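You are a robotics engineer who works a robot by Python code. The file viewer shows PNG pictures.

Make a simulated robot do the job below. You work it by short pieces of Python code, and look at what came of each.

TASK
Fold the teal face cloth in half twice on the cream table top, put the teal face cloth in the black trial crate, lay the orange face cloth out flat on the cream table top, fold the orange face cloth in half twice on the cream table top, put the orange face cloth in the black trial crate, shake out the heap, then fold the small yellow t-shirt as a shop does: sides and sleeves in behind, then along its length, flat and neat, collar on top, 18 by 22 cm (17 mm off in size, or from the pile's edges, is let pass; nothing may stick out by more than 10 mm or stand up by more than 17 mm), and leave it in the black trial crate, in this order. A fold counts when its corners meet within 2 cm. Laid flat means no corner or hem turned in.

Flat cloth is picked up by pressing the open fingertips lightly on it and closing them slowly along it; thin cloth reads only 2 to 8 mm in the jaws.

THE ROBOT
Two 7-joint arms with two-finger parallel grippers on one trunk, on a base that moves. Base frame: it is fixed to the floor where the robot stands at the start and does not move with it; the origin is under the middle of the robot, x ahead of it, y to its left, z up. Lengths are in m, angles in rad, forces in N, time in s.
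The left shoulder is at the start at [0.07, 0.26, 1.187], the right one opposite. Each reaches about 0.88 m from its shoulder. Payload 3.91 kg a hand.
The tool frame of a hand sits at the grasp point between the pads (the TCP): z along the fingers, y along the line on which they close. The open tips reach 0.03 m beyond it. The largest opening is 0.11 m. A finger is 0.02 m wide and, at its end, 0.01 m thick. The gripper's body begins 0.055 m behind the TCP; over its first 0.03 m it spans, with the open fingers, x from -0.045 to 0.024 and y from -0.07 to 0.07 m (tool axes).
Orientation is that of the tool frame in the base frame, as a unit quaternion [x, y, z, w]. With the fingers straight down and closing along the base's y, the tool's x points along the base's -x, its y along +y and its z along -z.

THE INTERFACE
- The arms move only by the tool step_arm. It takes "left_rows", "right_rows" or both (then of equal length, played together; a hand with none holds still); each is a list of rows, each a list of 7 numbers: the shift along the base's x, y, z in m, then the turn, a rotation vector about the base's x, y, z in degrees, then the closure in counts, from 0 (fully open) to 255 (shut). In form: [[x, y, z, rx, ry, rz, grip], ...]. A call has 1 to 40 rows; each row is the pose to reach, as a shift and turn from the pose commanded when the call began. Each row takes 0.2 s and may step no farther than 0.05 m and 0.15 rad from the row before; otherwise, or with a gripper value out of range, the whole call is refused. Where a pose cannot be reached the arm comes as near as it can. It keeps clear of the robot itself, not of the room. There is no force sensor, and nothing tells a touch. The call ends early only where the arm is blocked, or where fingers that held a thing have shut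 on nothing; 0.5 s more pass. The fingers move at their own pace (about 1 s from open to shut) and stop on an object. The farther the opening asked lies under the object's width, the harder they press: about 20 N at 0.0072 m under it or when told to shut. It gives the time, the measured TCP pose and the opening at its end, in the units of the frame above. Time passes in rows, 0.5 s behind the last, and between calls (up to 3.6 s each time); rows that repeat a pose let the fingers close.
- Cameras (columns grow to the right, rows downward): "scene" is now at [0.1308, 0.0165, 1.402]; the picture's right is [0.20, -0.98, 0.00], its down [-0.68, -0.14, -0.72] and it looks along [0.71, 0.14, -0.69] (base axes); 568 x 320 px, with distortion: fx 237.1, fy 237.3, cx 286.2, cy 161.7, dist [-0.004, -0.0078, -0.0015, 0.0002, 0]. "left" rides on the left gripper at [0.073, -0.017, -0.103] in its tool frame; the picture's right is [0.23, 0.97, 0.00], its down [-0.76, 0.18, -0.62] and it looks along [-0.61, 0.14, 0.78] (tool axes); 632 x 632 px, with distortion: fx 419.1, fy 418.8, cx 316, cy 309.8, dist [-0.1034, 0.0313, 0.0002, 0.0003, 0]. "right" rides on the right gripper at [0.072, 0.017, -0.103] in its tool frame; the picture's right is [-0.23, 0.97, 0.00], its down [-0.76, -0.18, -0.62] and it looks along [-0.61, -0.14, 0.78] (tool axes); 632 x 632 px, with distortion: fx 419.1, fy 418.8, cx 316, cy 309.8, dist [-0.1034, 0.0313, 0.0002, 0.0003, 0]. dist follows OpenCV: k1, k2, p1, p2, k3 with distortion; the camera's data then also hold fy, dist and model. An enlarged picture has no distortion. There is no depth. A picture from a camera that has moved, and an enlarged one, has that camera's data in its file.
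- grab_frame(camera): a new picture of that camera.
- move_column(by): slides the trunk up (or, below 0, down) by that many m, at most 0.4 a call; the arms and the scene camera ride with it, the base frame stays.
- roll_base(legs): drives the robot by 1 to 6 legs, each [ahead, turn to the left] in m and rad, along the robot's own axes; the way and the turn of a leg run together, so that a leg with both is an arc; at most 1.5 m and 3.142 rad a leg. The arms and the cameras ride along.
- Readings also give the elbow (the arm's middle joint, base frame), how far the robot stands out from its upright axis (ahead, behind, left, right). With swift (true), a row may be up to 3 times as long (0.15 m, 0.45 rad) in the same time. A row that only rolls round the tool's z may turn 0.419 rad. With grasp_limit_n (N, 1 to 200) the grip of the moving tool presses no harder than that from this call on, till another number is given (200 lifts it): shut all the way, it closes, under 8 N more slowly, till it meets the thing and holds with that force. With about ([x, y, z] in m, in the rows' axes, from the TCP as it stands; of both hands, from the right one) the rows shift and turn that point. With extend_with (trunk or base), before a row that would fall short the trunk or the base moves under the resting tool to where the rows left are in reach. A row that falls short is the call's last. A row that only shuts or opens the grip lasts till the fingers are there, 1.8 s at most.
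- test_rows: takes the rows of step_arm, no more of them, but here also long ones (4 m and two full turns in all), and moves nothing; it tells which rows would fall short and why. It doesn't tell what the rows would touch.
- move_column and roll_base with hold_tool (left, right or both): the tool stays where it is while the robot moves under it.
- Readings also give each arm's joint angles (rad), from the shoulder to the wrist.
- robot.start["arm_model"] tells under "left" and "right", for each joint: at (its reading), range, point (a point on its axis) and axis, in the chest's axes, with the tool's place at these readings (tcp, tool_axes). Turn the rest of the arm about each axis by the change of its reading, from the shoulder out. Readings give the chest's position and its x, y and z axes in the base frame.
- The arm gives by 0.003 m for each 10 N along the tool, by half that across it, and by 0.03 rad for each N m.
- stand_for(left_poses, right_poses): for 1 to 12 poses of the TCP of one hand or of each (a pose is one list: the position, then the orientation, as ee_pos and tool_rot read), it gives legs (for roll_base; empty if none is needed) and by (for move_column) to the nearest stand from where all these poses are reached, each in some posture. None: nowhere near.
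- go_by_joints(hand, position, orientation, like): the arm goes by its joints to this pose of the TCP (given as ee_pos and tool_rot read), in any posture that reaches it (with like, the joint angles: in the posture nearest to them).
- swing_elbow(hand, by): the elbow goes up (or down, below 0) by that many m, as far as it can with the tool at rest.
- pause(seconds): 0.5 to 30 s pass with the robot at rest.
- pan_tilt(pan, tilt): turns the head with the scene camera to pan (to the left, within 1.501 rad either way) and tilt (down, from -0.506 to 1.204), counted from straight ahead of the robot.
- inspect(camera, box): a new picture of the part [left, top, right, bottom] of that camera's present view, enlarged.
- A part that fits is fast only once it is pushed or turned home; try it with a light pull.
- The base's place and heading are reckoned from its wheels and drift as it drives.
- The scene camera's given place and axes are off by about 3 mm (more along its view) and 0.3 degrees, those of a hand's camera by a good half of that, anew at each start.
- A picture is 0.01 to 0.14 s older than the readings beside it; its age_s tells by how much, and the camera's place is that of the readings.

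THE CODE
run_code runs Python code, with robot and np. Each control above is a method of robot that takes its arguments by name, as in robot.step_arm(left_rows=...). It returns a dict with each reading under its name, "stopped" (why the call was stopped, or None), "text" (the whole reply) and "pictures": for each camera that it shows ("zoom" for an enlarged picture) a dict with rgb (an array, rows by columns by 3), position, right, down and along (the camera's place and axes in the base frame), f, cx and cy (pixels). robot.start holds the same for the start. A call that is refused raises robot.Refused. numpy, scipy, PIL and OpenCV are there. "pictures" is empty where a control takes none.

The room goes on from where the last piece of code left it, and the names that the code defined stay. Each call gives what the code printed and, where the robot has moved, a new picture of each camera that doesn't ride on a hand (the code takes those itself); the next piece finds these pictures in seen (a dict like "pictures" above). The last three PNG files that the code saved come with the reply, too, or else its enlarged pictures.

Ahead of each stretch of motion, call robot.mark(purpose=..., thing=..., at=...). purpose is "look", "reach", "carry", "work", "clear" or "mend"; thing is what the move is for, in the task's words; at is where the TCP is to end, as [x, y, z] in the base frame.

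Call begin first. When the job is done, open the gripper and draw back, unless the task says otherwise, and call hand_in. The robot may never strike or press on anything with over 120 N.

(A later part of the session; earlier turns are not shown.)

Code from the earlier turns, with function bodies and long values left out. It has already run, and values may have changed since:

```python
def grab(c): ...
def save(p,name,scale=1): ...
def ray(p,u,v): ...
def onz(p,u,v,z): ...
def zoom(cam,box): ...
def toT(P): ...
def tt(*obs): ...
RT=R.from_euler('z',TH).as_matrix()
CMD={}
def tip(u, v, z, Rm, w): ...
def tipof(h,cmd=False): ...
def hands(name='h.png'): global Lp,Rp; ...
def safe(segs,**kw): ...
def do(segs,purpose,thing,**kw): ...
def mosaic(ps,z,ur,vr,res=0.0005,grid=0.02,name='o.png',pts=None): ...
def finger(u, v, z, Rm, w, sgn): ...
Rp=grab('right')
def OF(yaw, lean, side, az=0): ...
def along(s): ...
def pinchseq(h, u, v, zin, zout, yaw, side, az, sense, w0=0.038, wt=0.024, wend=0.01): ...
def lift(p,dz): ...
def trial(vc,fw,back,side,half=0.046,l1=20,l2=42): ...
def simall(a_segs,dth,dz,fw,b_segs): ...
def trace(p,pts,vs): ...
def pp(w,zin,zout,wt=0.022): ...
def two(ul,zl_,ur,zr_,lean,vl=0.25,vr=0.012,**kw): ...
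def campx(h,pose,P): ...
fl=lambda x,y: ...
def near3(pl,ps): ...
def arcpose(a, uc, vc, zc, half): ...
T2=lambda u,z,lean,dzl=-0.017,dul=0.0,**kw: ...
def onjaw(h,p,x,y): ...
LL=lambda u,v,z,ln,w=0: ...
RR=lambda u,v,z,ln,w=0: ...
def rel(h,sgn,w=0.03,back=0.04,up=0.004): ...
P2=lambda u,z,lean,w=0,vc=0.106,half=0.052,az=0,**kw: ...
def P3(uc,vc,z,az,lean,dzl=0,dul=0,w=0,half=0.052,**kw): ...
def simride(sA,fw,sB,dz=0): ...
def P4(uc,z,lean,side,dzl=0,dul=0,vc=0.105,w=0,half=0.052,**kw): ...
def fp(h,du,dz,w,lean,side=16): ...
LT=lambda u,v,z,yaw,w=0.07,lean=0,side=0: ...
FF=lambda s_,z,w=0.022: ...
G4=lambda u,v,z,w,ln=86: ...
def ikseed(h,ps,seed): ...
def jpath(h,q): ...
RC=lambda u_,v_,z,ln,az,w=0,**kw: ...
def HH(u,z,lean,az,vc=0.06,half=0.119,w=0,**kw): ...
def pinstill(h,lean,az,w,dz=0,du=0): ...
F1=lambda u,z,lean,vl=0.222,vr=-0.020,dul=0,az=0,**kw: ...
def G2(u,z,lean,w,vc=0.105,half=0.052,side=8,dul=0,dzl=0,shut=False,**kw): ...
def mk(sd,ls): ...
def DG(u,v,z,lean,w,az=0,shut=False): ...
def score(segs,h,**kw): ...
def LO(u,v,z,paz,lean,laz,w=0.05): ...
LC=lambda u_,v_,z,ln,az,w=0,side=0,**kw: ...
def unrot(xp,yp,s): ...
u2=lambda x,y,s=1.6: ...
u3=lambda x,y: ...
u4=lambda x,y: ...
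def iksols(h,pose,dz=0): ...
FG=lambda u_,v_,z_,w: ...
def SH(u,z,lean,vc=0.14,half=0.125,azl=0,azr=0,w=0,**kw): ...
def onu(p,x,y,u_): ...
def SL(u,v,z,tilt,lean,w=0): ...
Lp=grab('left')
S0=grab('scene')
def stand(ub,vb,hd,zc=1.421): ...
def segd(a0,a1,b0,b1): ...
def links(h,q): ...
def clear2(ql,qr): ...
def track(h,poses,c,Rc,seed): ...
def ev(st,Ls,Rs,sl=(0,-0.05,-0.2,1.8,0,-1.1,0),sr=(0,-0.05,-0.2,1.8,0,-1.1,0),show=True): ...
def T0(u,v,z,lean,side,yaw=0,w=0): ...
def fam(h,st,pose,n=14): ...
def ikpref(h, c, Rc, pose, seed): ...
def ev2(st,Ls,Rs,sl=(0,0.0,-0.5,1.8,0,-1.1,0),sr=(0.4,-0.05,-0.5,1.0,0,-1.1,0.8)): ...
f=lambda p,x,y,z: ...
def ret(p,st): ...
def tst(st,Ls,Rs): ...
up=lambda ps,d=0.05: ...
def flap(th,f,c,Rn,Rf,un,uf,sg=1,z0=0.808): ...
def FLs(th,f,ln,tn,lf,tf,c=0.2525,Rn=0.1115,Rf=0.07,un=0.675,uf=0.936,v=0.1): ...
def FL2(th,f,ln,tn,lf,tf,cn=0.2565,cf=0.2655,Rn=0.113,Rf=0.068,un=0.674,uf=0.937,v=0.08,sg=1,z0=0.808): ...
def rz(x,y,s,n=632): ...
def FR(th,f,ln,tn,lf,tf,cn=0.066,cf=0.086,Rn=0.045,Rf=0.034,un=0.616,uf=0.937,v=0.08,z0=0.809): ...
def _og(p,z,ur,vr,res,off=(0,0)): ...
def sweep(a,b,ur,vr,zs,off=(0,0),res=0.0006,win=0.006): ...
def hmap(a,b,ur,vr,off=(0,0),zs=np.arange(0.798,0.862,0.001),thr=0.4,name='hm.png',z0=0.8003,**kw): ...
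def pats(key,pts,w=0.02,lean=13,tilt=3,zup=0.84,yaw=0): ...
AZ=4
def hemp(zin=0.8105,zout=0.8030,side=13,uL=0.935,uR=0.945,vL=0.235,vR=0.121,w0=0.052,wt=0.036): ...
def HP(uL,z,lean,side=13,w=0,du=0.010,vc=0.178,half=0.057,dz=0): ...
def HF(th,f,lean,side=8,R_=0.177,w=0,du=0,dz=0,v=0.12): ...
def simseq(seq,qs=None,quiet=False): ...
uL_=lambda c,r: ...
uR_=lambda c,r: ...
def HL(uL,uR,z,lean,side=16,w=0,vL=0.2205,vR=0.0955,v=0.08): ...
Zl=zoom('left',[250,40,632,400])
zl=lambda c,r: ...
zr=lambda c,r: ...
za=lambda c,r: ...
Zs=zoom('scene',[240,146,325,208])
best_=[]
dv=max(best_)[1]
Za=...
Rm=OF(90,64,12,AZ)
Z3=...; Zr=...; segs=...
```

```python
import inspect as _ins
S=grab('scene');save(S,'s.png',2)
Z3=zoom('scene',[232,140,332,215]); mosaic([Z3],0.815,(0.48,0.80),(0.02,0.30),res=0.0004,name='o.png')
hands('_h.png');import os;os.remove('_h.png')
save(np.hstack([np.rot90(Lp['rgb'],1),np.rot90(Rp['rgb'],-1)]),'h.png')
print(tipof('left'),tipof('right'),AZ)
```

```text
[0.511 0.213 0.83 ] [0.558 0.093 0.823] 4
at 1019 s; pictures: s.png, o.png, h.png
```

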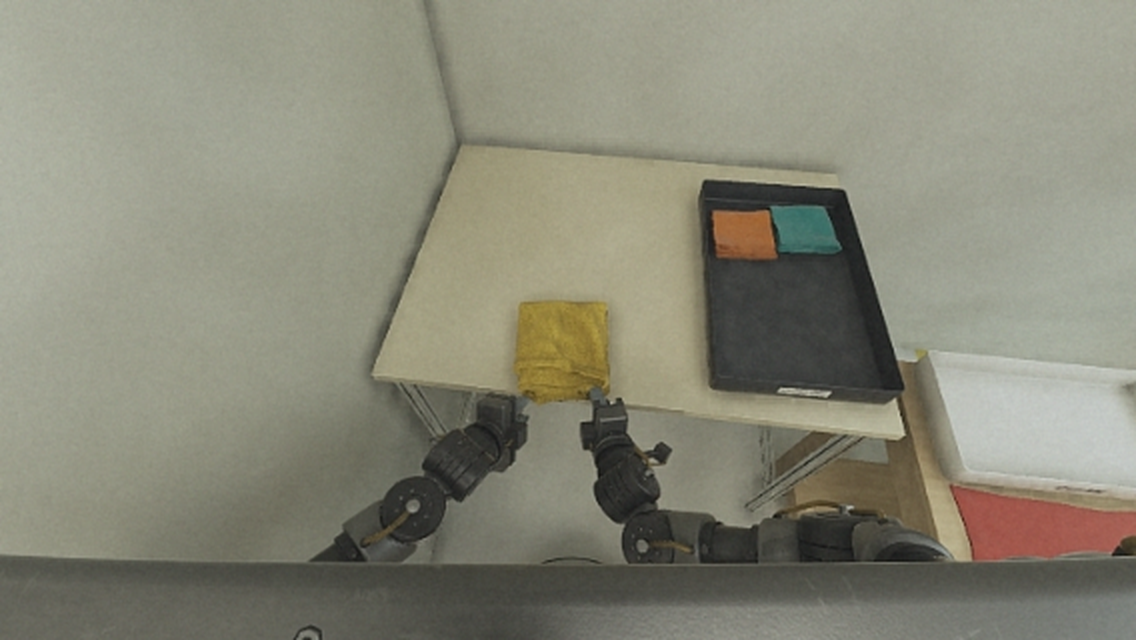

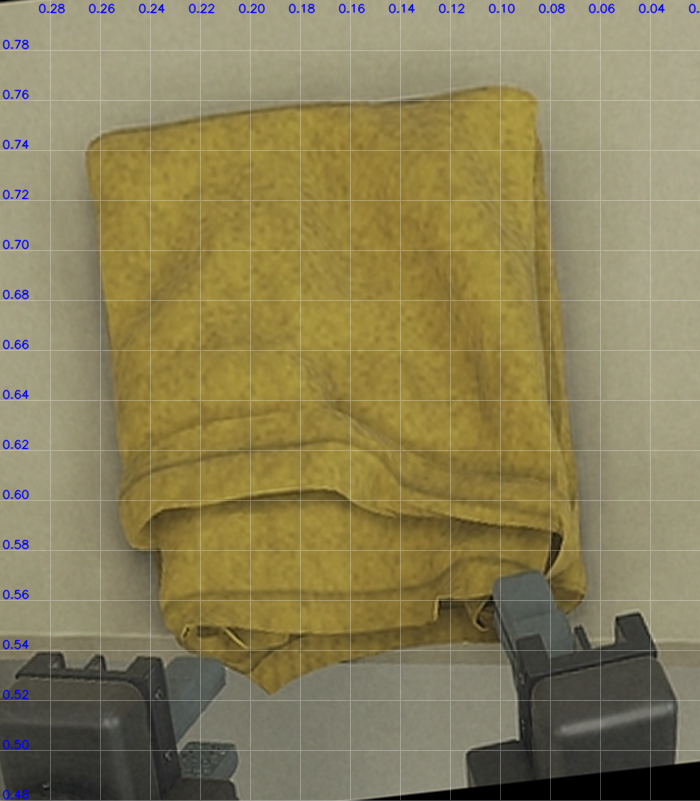

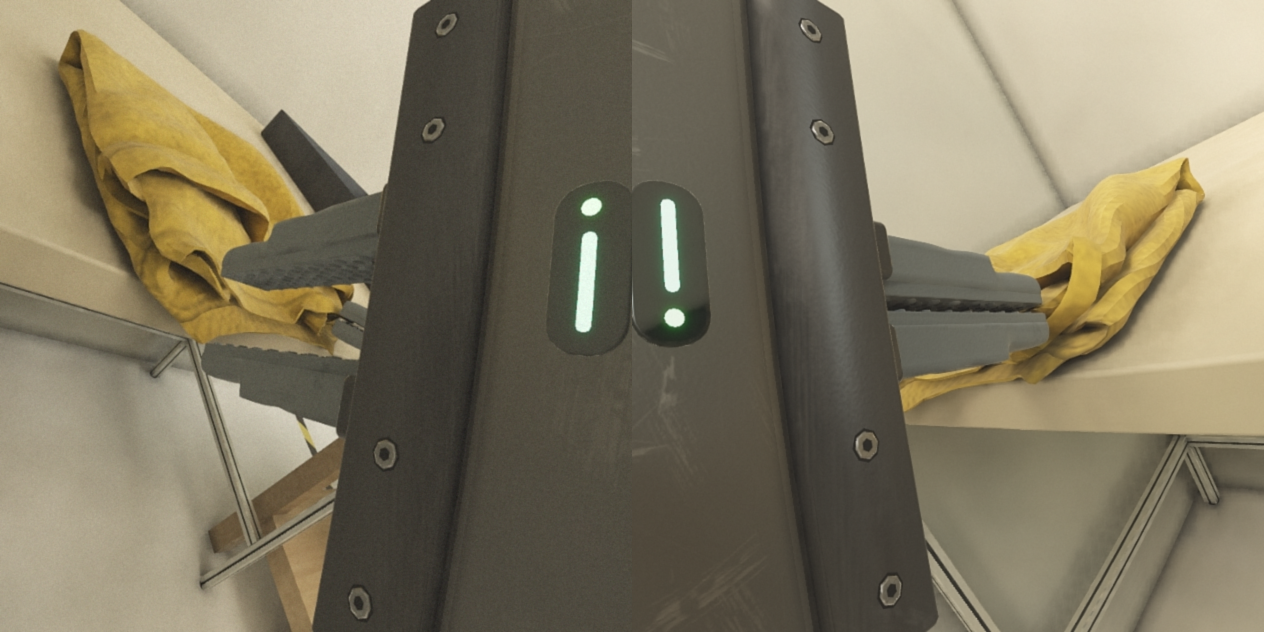

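```python
def rotbox(side,b):
    # box in rotated picture -> raw picture
    x0,y0,x1,y1=b
    if side=='left': return [631-y1,x0,631-y0,x1]
    else: return [y0,631-x1,y1,631-x0]
ZL=zoom('left',rotbox('left',[90,140,390,440]));ZR=zoom('right',rotbox('right',[260,150,560,450]))
print(ZL['rgb'].shape)
save(np.rot90(ZL['rgb'],1),'zl.png');save(np.rot90(ZR['rgb'],-1),'zr.png')
Z4=zoom('scene',[250,175,315,215]);save(Z4,'z4.png');print(Z4['rgb'].shape)
```

```text
(632, 632, 3)
(319, 568, 3)
at 1019 s; pictures: zl.png, zr.png, z4.png
```

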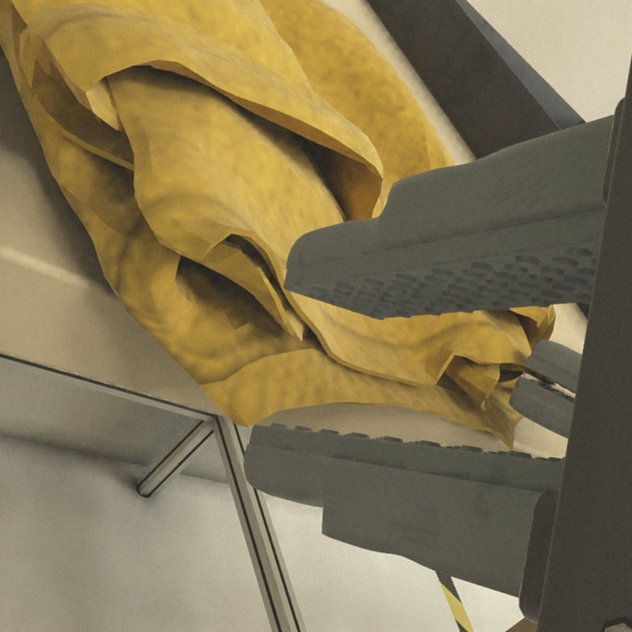

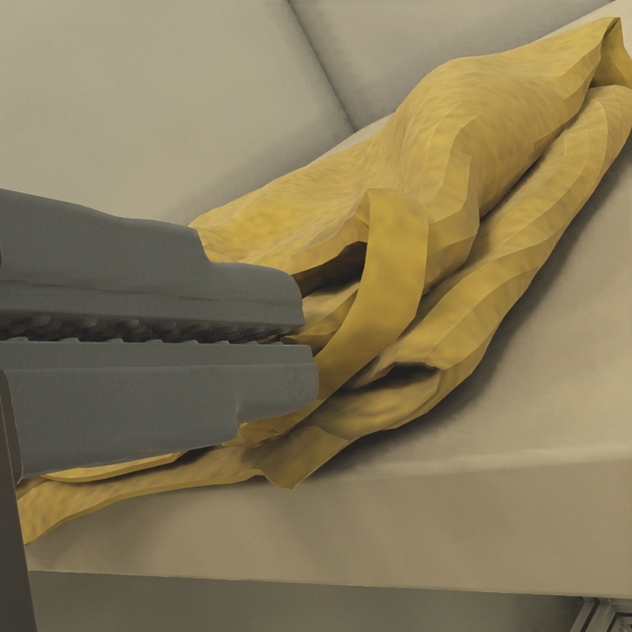

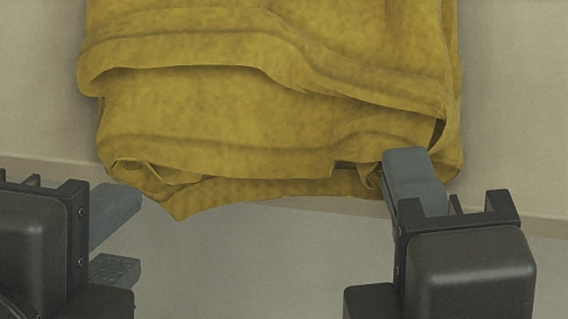

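```python
def lo(p,x,y): return (p,631-y,x)
def ro(p,x,y): return (p,y,631-x)
print('Lcollar',tt(lo(ZL,248,424),ro(ZR,22,545)),tt(lo(ZL,248,424),(Z4,178,222)))
print('Rcollar',tt(lo(ZL,512,447),ro(ZR,292,488)))
print('hem L',tt(lo(ZL,332,360),(Z4,165,182)), 'hem step',tt(lo(ZL,438,385),(Z4,332,175)))
for (x,y) in [(10,262),(100,293)]: print('edge top L',toT(onz(*lo(ZL,x,y),0.7993)).round(4))
for (x,y) in [(620,455),(450,468),(330,478)]: print('edge top R',toT(onz(*ro(ZR,x,y),0.7993)).round(4))
for (x,y) in [(10,358),(200,413)]: print('edge bot L',toT(onz(*lo(ZL,x,y),0.7753)).round(4))
for (x,y) in [(620,595),(40,571)]: print('edge bot R',toT(onz(*ro(ZR,x,y),0.7753)).round(4))
for (x,y) in [(10,155),(550,222),(300,197)]: print('edge scene',toT(onz(Z4,x,y,0.7993)).round(4))
print('L sh edge',[toT(onz(*lo(ZL,x,y),0.801)).round(4) for x,y in [(50,170),(85,245),(110,290)]])
print('R sh edge',[toT(onz(*ro(ZR,x,y),0.803)).round(4) for x,y in [(350,443),(420,415),(465,380),(520,280)]])
```

```text
Lcollar (array([0.54 , 0.191, 0.791]), array([0.004, 0.004])) (array([0.532, 0.195, 0.792]), array([0.001, 0.001]))
Rcollar (array([0.546, 0.09 , 0.802]), array([0., 0.]))
hem L (array([0.533, 0.197, 0.821]), array([0.005, 0.005])) hem step (array([0.558, 0.125, 0.805]), array([0.001, 0.001]))
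edge top L [0.552 0.25  0.799]
edge top L [0.552 0.232 0.799]
edge top R [0.552 0.038 0.799]
edge top R [0.553 0.063 0.799]
edge top R [0.553 0.087 0.799]
edge bot L [0.553 0.238 0.775]
edge bot L [0.552 0.191 0.775]
edge bot R [0.554 0.048 0.775]
edge bot R [0.555 0.218 0.775]
edge scene [0.553 0.278 0.799]
edge scene [0.548 0.022 0.799]
edge scene [0.547 0.139 0.799]
L sh edge [array([0.587, 0.239, 0.801]), array([0.564, 0.235, 0.801]), array([0.552, 0.231, 0.801])]
R sh edge [array([0.558, 0.084, 0.803]), array([0.564, 0.073, 0.803]), array([0.575, 0.069, 0.803]), array([0.618, 0.077, 0.803])]
at 1019 s; pictures: none, as the robot has not moved
```

```python
pp=[(k_,v_) for k_,v_ in list(globals().items()) if isinstance(v_,dict) and 'rgb' in v_]
print([(k_,v_['rgb'].shape[:2]) for k_,v_ in pp])
import cv2
tiles=[]
for k_,v_ in pp:
    im=cv2.resize(v_['rgb'],(200,140));cv2.putText(im,k_,(3,14),0,0.5,(255,0,0),1);tiles.append(im)
while len(tiles)%7: tiles.append(np.zeros((140,200,3),np.uint8))
save(np.vstack([np.hstack(tiles[i:i+7]) for i in range(0,len(tiles),7)]),'all.png')
```

```text
[('L0', (632, 632)), ('R0', (632, 632)), ('S0', (320, 568)), ('Z', (319, 568)), ('z1', (632, 632)), ('z2', (319, 568)), ('z3', (319, 568)), ('Zor0', (319, 568)), ('Zsh0', (319, 568)), ('Zor1', (319, 568)), ('S1', (320, 568)), ('Zsh1', (319, 568)), ('Zcr1', (319, 568)), ('L1', (632, 632)), ('S2', (320, 568)), ('S3', (320, 568)), ('L3', (632, 632)), ('R3', (632, 632)), ('zb', (319, 568)), ('Lp', (632, 632)), ('Rp', (632, 632)), ('La', (632, 632)), ('Za', (319, 568)), ('Zs', (319, 568)), ('zz', (319, 568)), ('Sc', (319, 568)), ('T1', (632, 632)), ('T1s', (319, 568)), ('oz', (319, 568)), ('T3', (632, 632)), ('T4', (632, 632)), ('zr2', (632, 632)), ('zl2', (632, 632)), ('S', (320, 568)),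 ('Z2', (319, 568)), ('ZL', (632, 632)), ('ZR', (632, 632)), ('Rp0', (632, 632)), ('Lp0', (632, 632)), ('Z3', (319, 568)), ('Z1', (319, 568)), ('ZS', (319, 568)), ('ZS2', (319, 568)), ('ZL2', (632, 632)), ('Z0', (319, 568)), ('ZC', (319, 568)), ('ZRo', (632, 632)), ('ZR2', (632, 632)), ('Rp1', (632, 632)), ('Rp2', (632, 632)), ('ZL1', (632, 632)), ('Zb', (319, 568)), ('Z4', (319, 568)), ('Zl', (632, 632)), ('Zr', (632, 632)), ('Rz', (632, 632))]
at 1019 s; pictures: all.png
```

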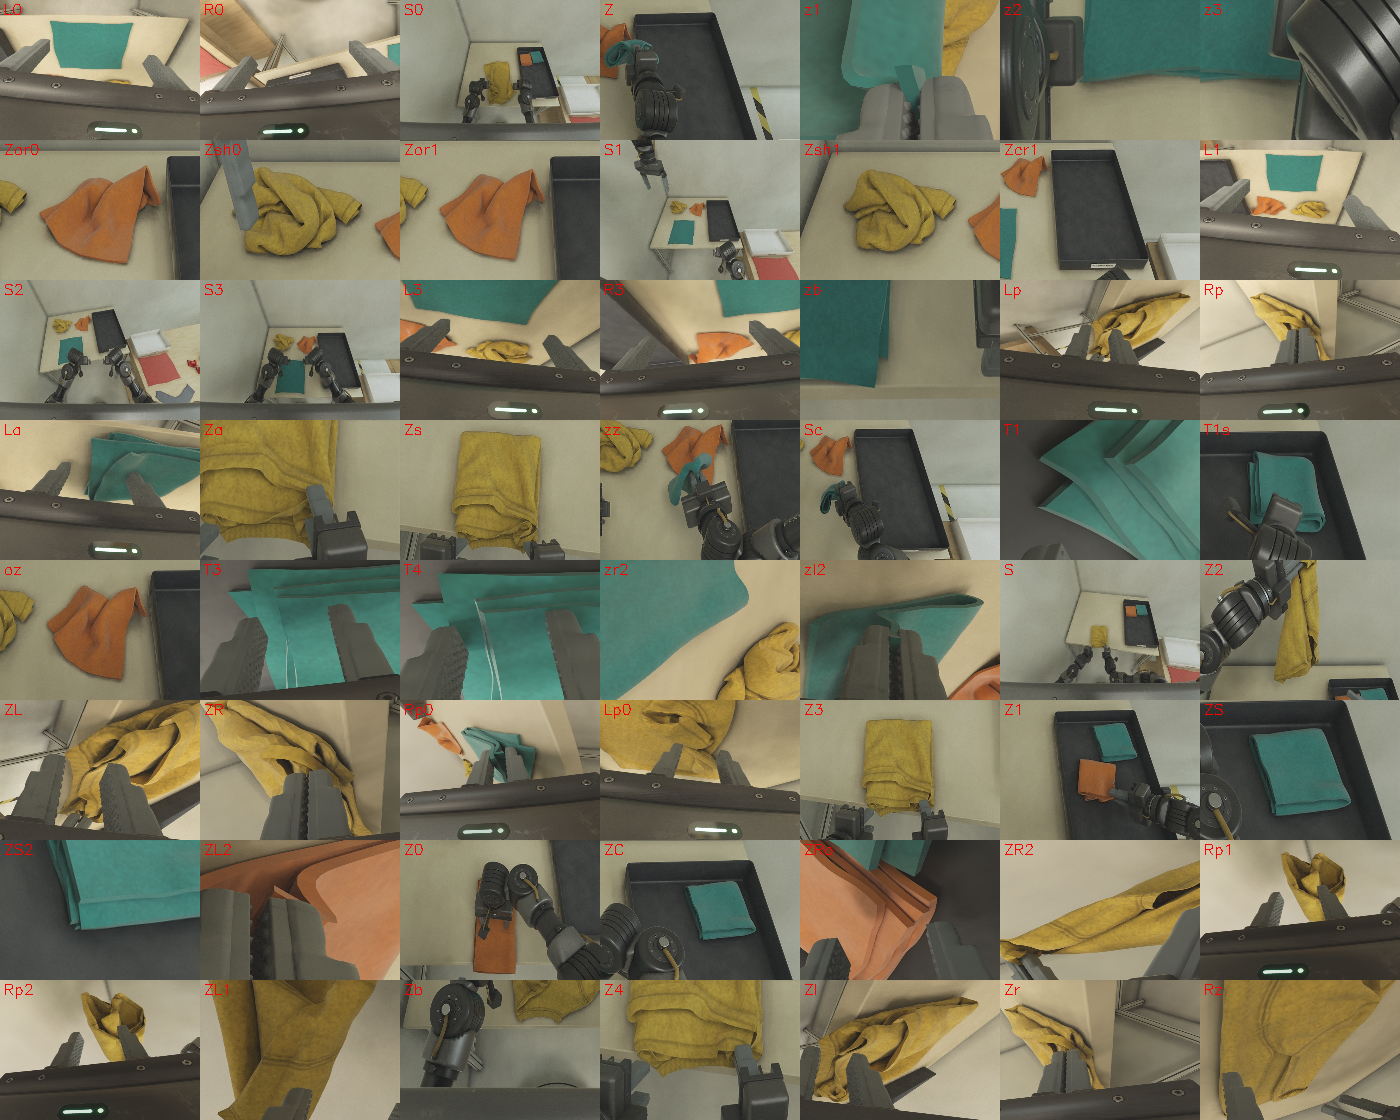

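```python
mosaic([S0],0.805,(0.46,1.06),(0.0,0.36),res=0.0007,name='o.png')
mosaic([Zs],0.815,(0.48,0.80),(0.02,0.30),res=0.0004,name='o2.png')
```

```text
at 1019 s; pictures: o.png, o2.png
```

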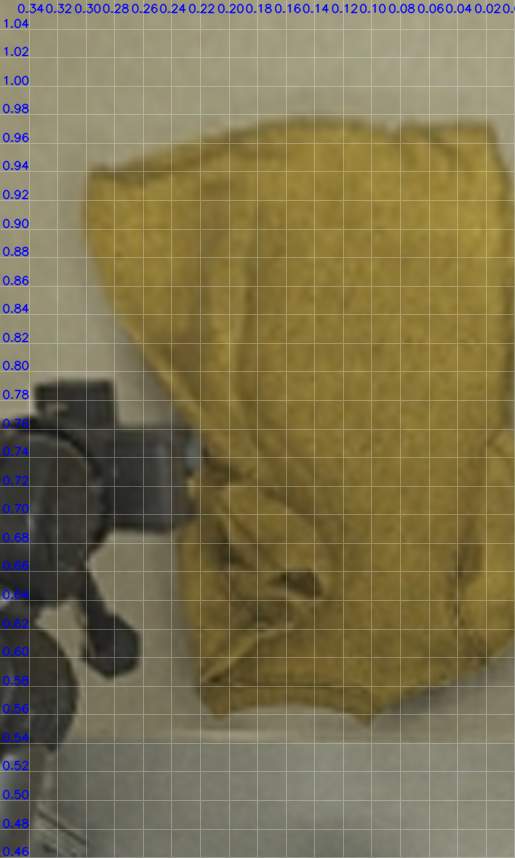

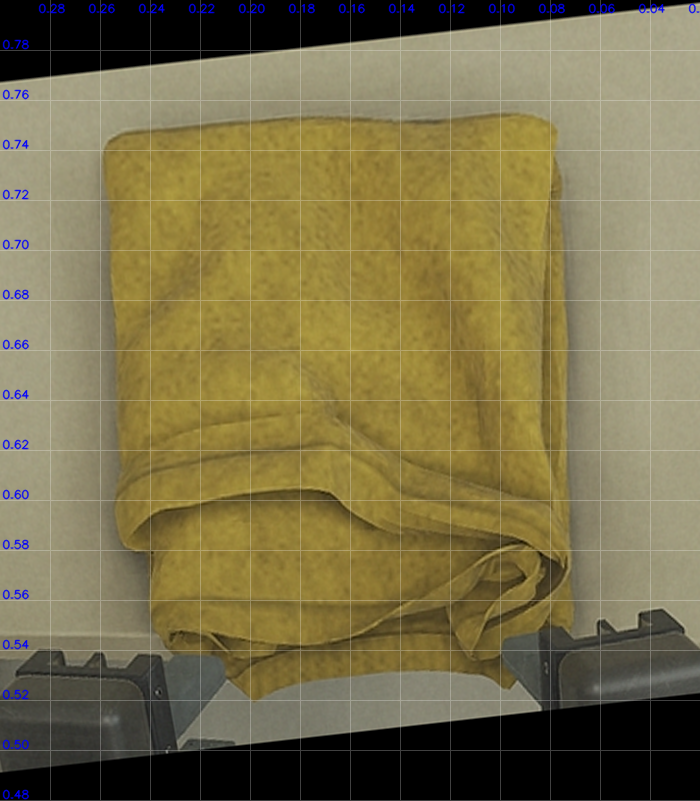

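```python
RL=OF(-90,70,-14,AZ)
sg=[dict(L=finger(0.512,0.199,0.779,RL,0.05,-1),v=0.12),
    dict(L=finger(0.546,0.197,0.781,RL,0.05,-1),v=0.08)]
print(safe(sg))
for s in sg:
    p,Rm,w=s['L'];print(toT(p+0.03*Rm[:,2]+w/2*Rm[:,1]).round(3),toT(p+0.03*Rm[:,2]-w/2*Rm[:,1]).round(3))
```

```text
l q2min 0.14 elb v 0.376..0.434 q5 0.34..0.57 q6 -0.51..0.04 q7 -1.14..-1.06 emax 0.0002 end [ 0.028  0.139 -0.924  1.162  0.538  0.029 -1.119]
7 rows: every row is in reach
True
[0.529 0.2   0.826] [0.512 0.199 0.779]
[0.563 0.198 0.828] [0.546 0.197 0.781]
at 1019 s; pictures: scene
```

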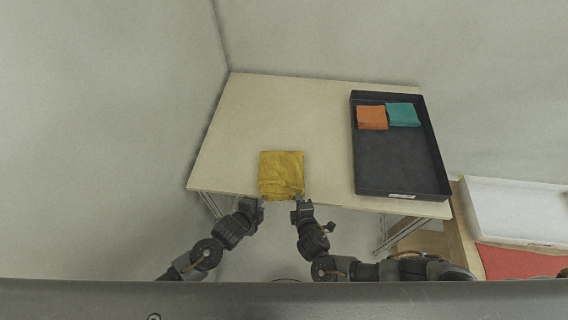

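```python
RR=CMD['right'][1]
p=CMD['right'][0]
sg[1]['R']=[p+RT@np.array([-0.008,0.001,-0.002]),RR,0]
do(sg,'reach','small yellow t-shirt')
def look(name='h.png',lb=[90,140,390,440],rb=[260,150,560,450],ur=(0.46,0.80),vr=(0.02,0.30),box=[232,140,332,215]):
    global ZL,ZR,Z3
    ZL=zoom('left',rotbox('left',lb));ZR=zoom('right',rotbox('right',rb))
    save(np.hstack([np.rot90(ZL['rgb'],1),np.rot90(ZR['rgb'],-1)]),name)
    Z3=zoom('scene',box); mosaic([Z3],0.815,ur,vr,res=0.0004,name='o.png')
look()
```

```text
l q2min 0.14 elb v 0.376..0.434 q5 0.34..0.57 q6 -0.51..0.04 q7 -1.14..-1.06 emax 0.0002 end [ 0.028  0.139 -0.924  1.162  0.538  0.029 -1.119]
   r q2min 0.18 elb v -0.197..-0.196 q5 0.98..0.99 q6 -0.50..-0.50 q7 -0.79..-0.79 emax 0.0000 end [ 0.279  0.178 -1.575  1.21   0.994 -0.499 -0.795]
7 rows: every row is in reach
l tcpT [0.525, 0.2025, 0.815] w 0.0502 elbT [0.137 0.376 1.043] q [0.021, 0.14, -0.92, 1.169, 0.538, 0.031, -1.126]
r tcpT [0.525, 0.0859, 0.8335] w 0.0019 elbT [ 0.28  -0.197  1.058] q [0.278, 0.182, -1.574, 1.22, 0.993, -0.499, -0.798]
t 1020.9 base [0.0565, 0.0913, 0.316] chest [0.0563, 0.0924, 1.4209] out [0.5, 0.28, 0.37, 0.37]
l tip [0.5528, 0.1971, 0.8052] err [-1.7 -0.5  0.7]
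r tip [0.5508, 0.0941, 0.8206] err [-1.2  0.1  0.6]
at 1021 s; pictures: scene, h.png, o.png
```

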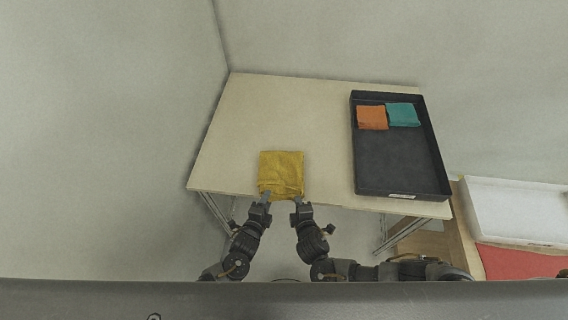

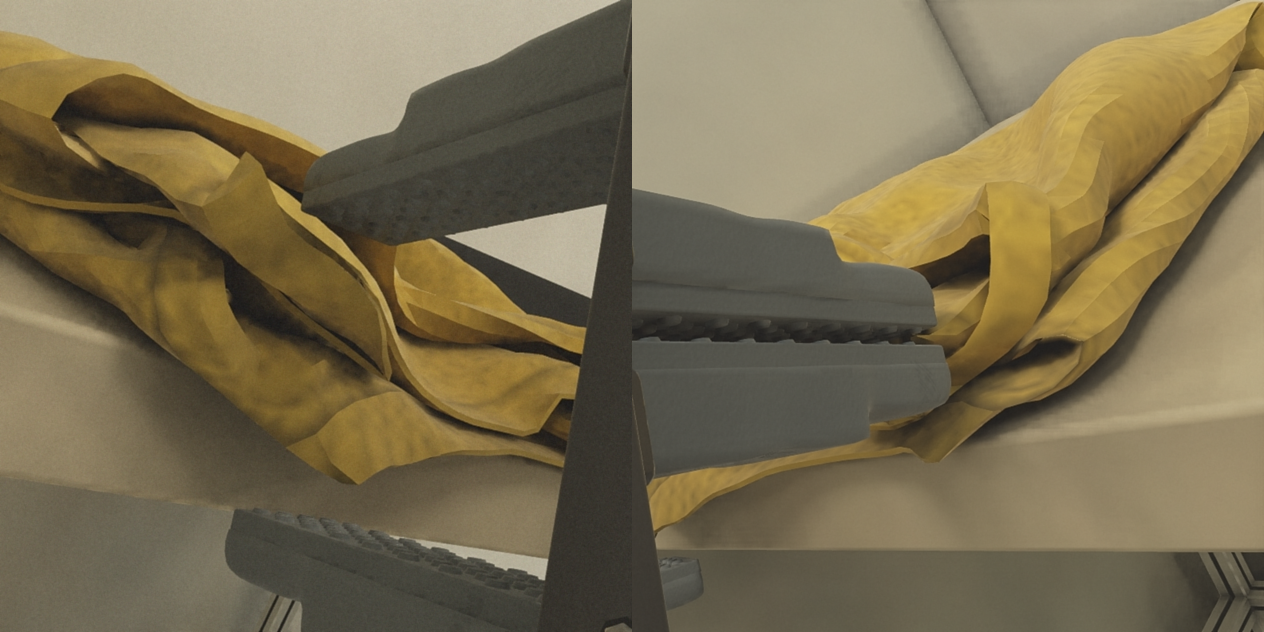

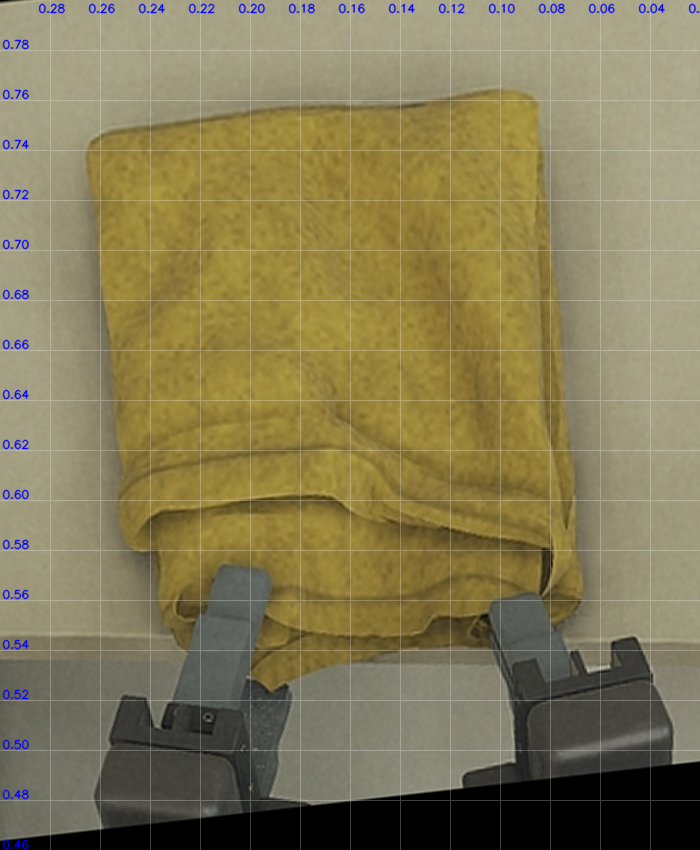

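```python
Z4=zoom('scene',[250,175,315,215]);save(Z4,'z4.png',2)
print('Lcollar',tt(lo(ZL,358,484),ro(ZR,655-632,533)))
```

```text
Lcollar (array([0.537, 0.194, 0.792]), array([0.001, 0.001]))
at 1021 s; pictures: z4.png
```

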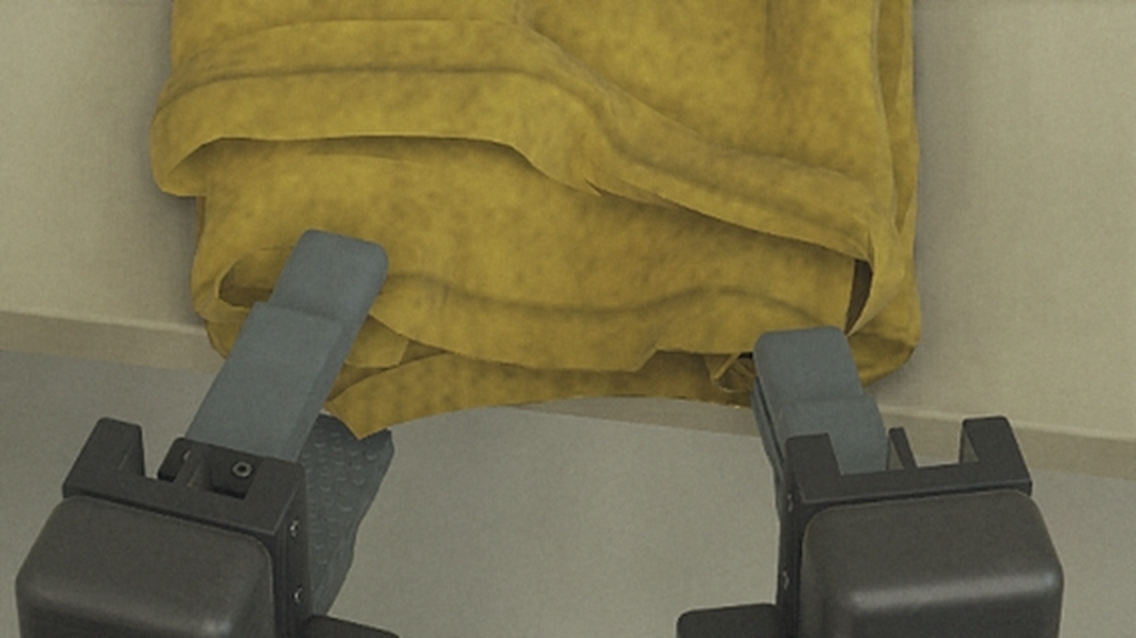

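```python
RL2=OF(-90,80,-14,AZ)
sg=[dict(L=finger(0.547,0.197,0.785,RL2,0.036,-1),n=2),
    dict(L=finger(0.548,0.197,0.795,RL2,0.016,-1),n=2),
    dict(L=finger(0.548,0.197,0.800,RL2,0.005,-1),n=1)]
last=list(sg[-1]['L']);last[2]=0
sg.append(dict(L=last,n=1))
do(sg,'reach','small yellow t-shirt')
look()
```

```text
l q2min 0.06 elb v 0.346..0.363 q5 0.58..0.63 q6 0.18..0.35 q7 -1.12..-1.10 emax 0.0002 end [ 0.031  0.056 -0.905  0.931  0.632  0.346 -1.098]
6 rows: every row is in reach
l tcpT [0.5178, 0.2025, 0.8085] w 0.0031 elbT [0.142 0.348 1.042] q [0.024, 0.065, -0.908, 0.951, 0.628, 0.335, -1.107]
r tcpT [0.5252, 0.0858, 0.8335] w 0.0019 elbT [ 0.28  -0.197  1.058] q [0.278, 0.182, -1.574, 1.22, 0.993, -0.499, -0.798]
t 1028.1 base [0.0565, 0.0913, 0.316] chest [0.0564, 0.0923, 1.4209] out [0.49, 0.28, 0.34, 0.37]
l tip [0.5468, 0.1972, 0.8033] err [-1.6  0.1  0.9]
at 1028 s; pictures: scene, h.png, o.png
```

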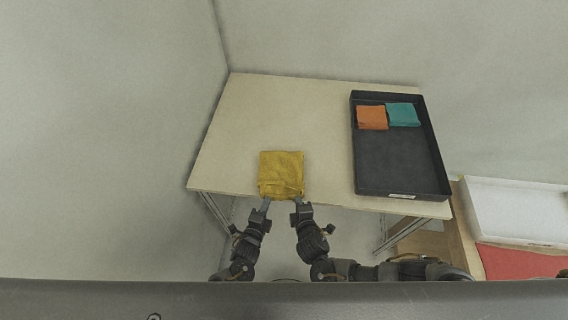

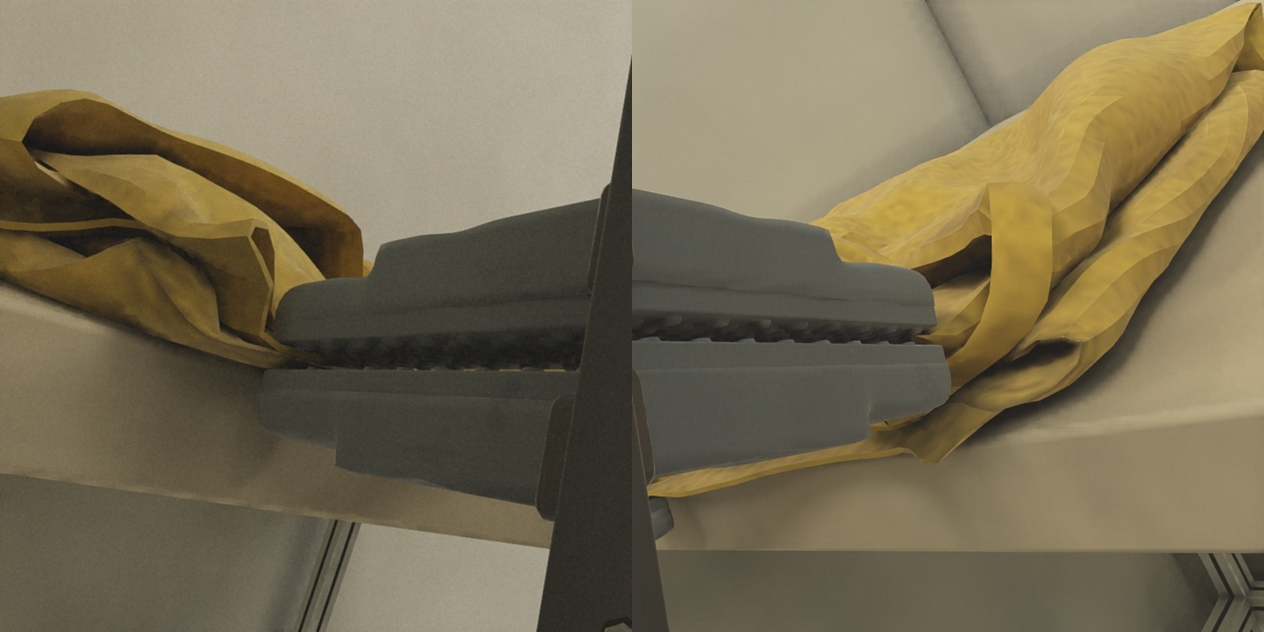

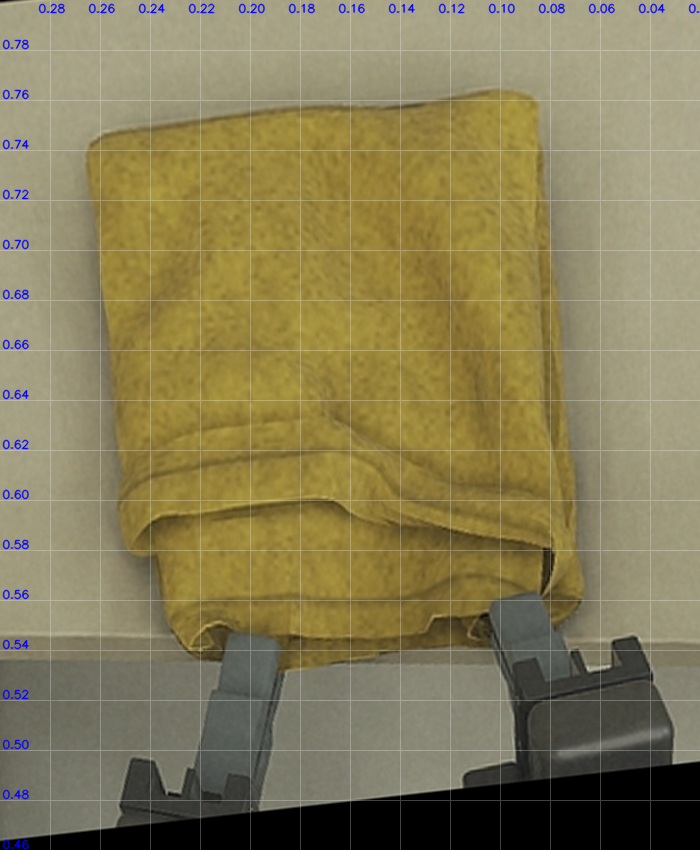

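```python
RL3=OF(-90,76,-14,AZ)
p=CMD['right'][0]
sg=[dict(L=tip(0.548-0.026,0.197+0.005,0.8035,RL3,0),R=[p+RT@np.array([-0.028,0.005,-0.002]),RR,0],v=0.04)]
do(sg,'work','small yellow t-shirt')
look()
```

```text
l q2min 0.08 elb v 0.352..0.370 q5 0.62..0.63 q6 0.22..0.31 q7 -1.13..-1.11 emax 0.0003 end [-0.034  0.13  -0.931  1.107  0.62   0.217 -1.127]
   r q2min 0.16 elb v -0.195..-0.192 q5 1.01..1.06 q6 -0.50..-0.49 q7 -0.84..-0.81 emax 0.0001 end [ 0.237  0.163 -1.599  1.223  1.059 -0.49  -0.84 ]
4 rows: every row is in reach
l tcpT [0.4919, 0.2074, 0.8115] w 0.0031 elbT [0.114 0.372 1.042] q [-0.038, 0.134, -0.932, 1.117, 0.62, 0.213, -1.131]
r tcpT [0.4965, 0.0912, 0.8321] w 0.0019 elbT [ 0.262 -0.194  1.053] q [0.232, 0.166, -1.593, 1.236, 1.058, -0.489, -0.848]
t 1029.5 base [0.0565, 0.0913, 0.316] chest [0.0561, 0.0924, 1.4209] out [0.46, 0.28, 0.37, 0.36]
l tip [0.5206, 0.202, 0.8045] err [-1.4  0.   1. ]
r tip [0.5223, 0.0993, 0.8192] err [-1.7  0.3  1.2]
at 1030 s; pictures: scene, h.png, o.png
```

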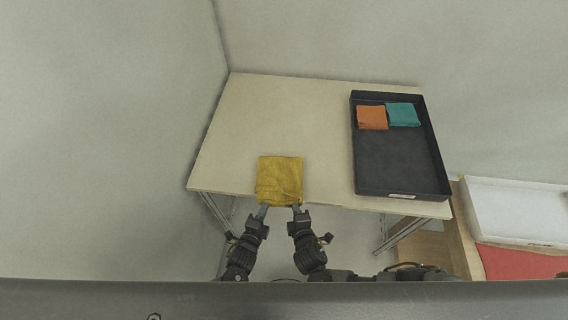

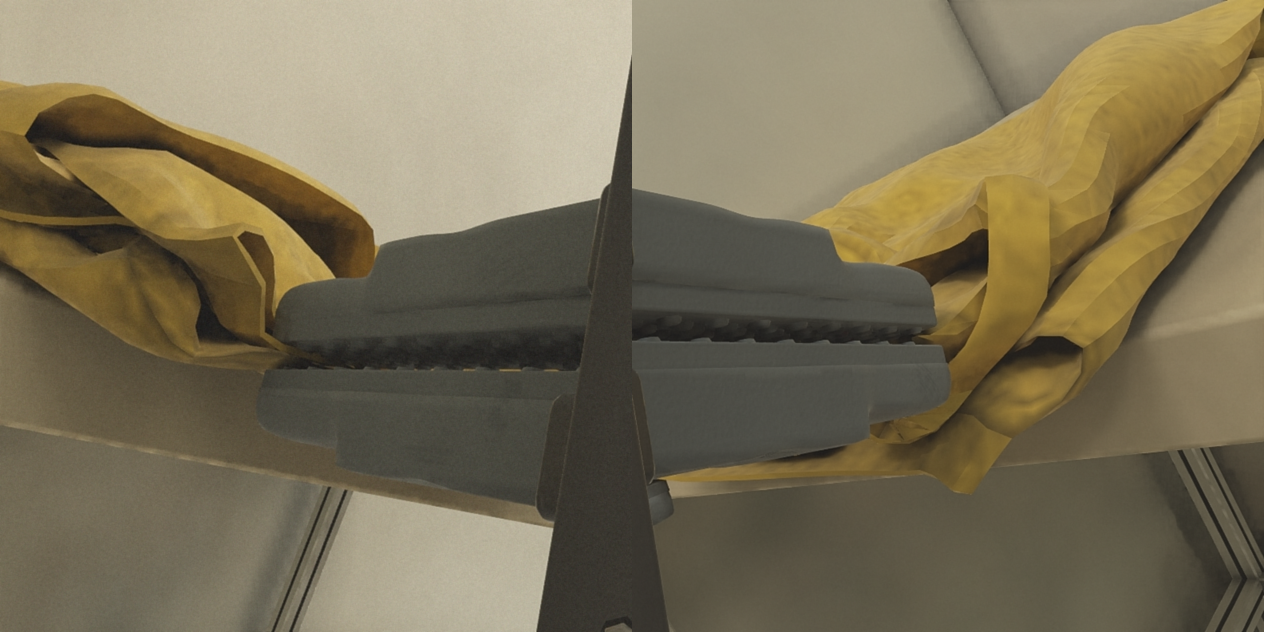

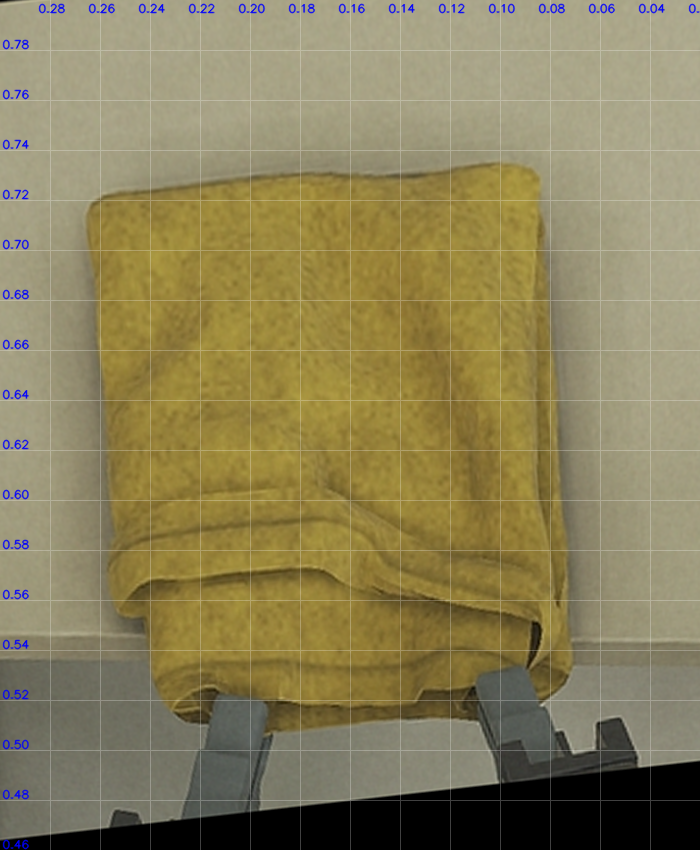

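```python
def onv(p,x,y,v):
    o,d=ray(p,x,y);a=toT(o);b=toT(o+d)-a;return a+b*(v-a[1])/b[1]
print('R collar tip',[onv(*ro(ZR,338,492),v).round(4) for v in (0.092,0.097,0.102)])
print('R sh corner',[onv(*ro(ZR,450,400),v).round(4) for v in (0.073,0.078)])
print('R hem side',[onv(*ro(ZR,270,442),v).round(4) for v in (0.105,0.112)])
print('L sh',[onv(*lo(ZL,185,362),v).round(4) for v in (0.225,0.232)])
print('L hem corner',[onv(*lo(ZL,245,232),v).round(4) for v in (0.215,0.225)])
Z4=zoom('scene',[250,180,315,220]);save(Z4,'z4.png',2)
```

```text
R collar tip [array([0.516, 0.092, 0.794]), array([0.521, 0.097, 0.791]), array([0.525, 0.102, 0.787])]
R sh corner [array([0.529, 0.073, 0.801]), array([0.536, 0.078, 0.797])]
R hem side [array([0.519, 0.105, 0.803]), array([0.526, 0.112, 0.8  ])]
L sh [array([0.528, 0.225, 0.798]), array([0.515, 0.232, 0.8  ])]
L hem corner [array([0.542, 0.215, 0.822]), array([0.525, 0.225, 0.822])]
at 1030 s; pictures: z4.png
```

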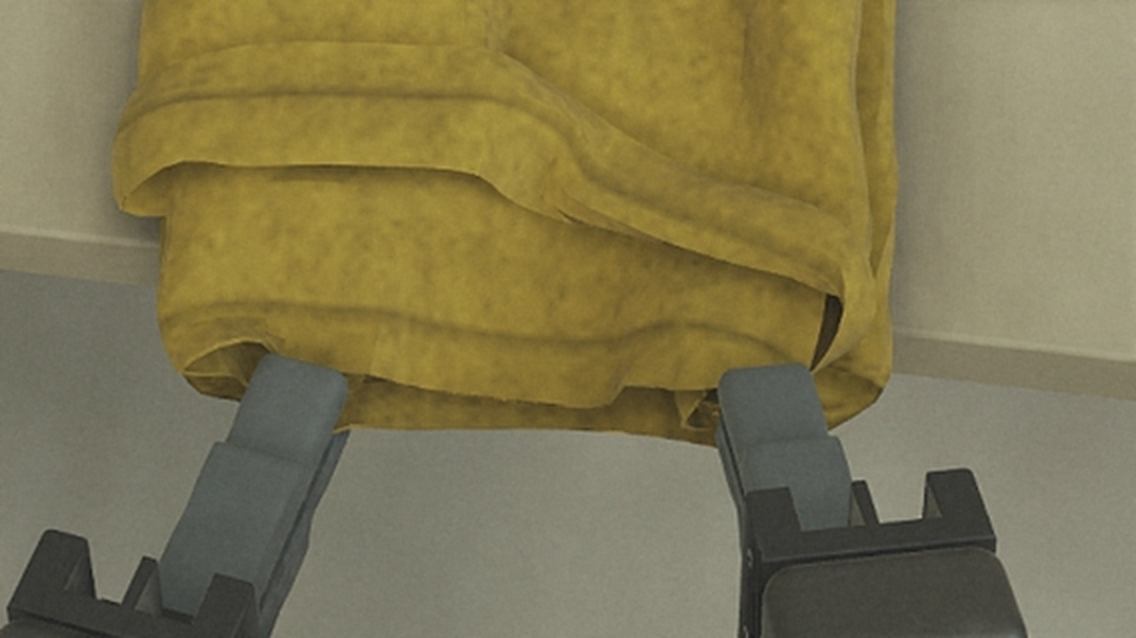

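```python
R72=OF(90,72,12,AZ);R80=OF(90,79,12,AZ)
sg=[dict(R=finger(0.523,0.099,0.817,RR,0.022,1),n=1),
    dict(R=finger(0.499,0.094,0.810,R72,0.045,1),v=0.08),
    dict(R=finger(0.500,0.094,0.778,R80,0.064,1),v=0.12),
    dict(R=finger(0.543,0.102,0.779,R80,0.064,1),v=0.09)]
if do(sg,'reach','small yellow t-shirt'): look(rb=[240,130,600,490])
```

```text
r q2min -0.04 elb v -0.196..-0.118 q5 1.06..1.24 q6 -0.51..-0.12 q7 -0.88..-0.64 emax 0.0001 end [ 0.206 -0.036 -1.568  0.674  1.158 -0.122 -0.644]
8 rows: every row is in reach
l tcpT [0.4918, 0.2072, 0.8118] w 0.0031 elbT [0.114 0.372 1.042] q [-0.038, 0.134, -0.932, 1.119, 0.621, 0.215, -1.131]
r tcpT [0.5194, 0.0941, 0.8165] w 0.0642 elbT [ 0.242 -0.119  1.051] q [0.195, -0.035, -1.541, 0.686, 1.154, -0.098, -0.663]
t 1031.7 base [0.0565, 0.0913, 0.316] chest [0.0564, 0.0922, 1.4209] out [0.48, 0.28, 0.37, 0.32]
r tip [0.5478, 0.1023, 0.811] err [-1.3 -0.1  0.6]
at 1032 s; pictures: scene, h.png, o.png
```

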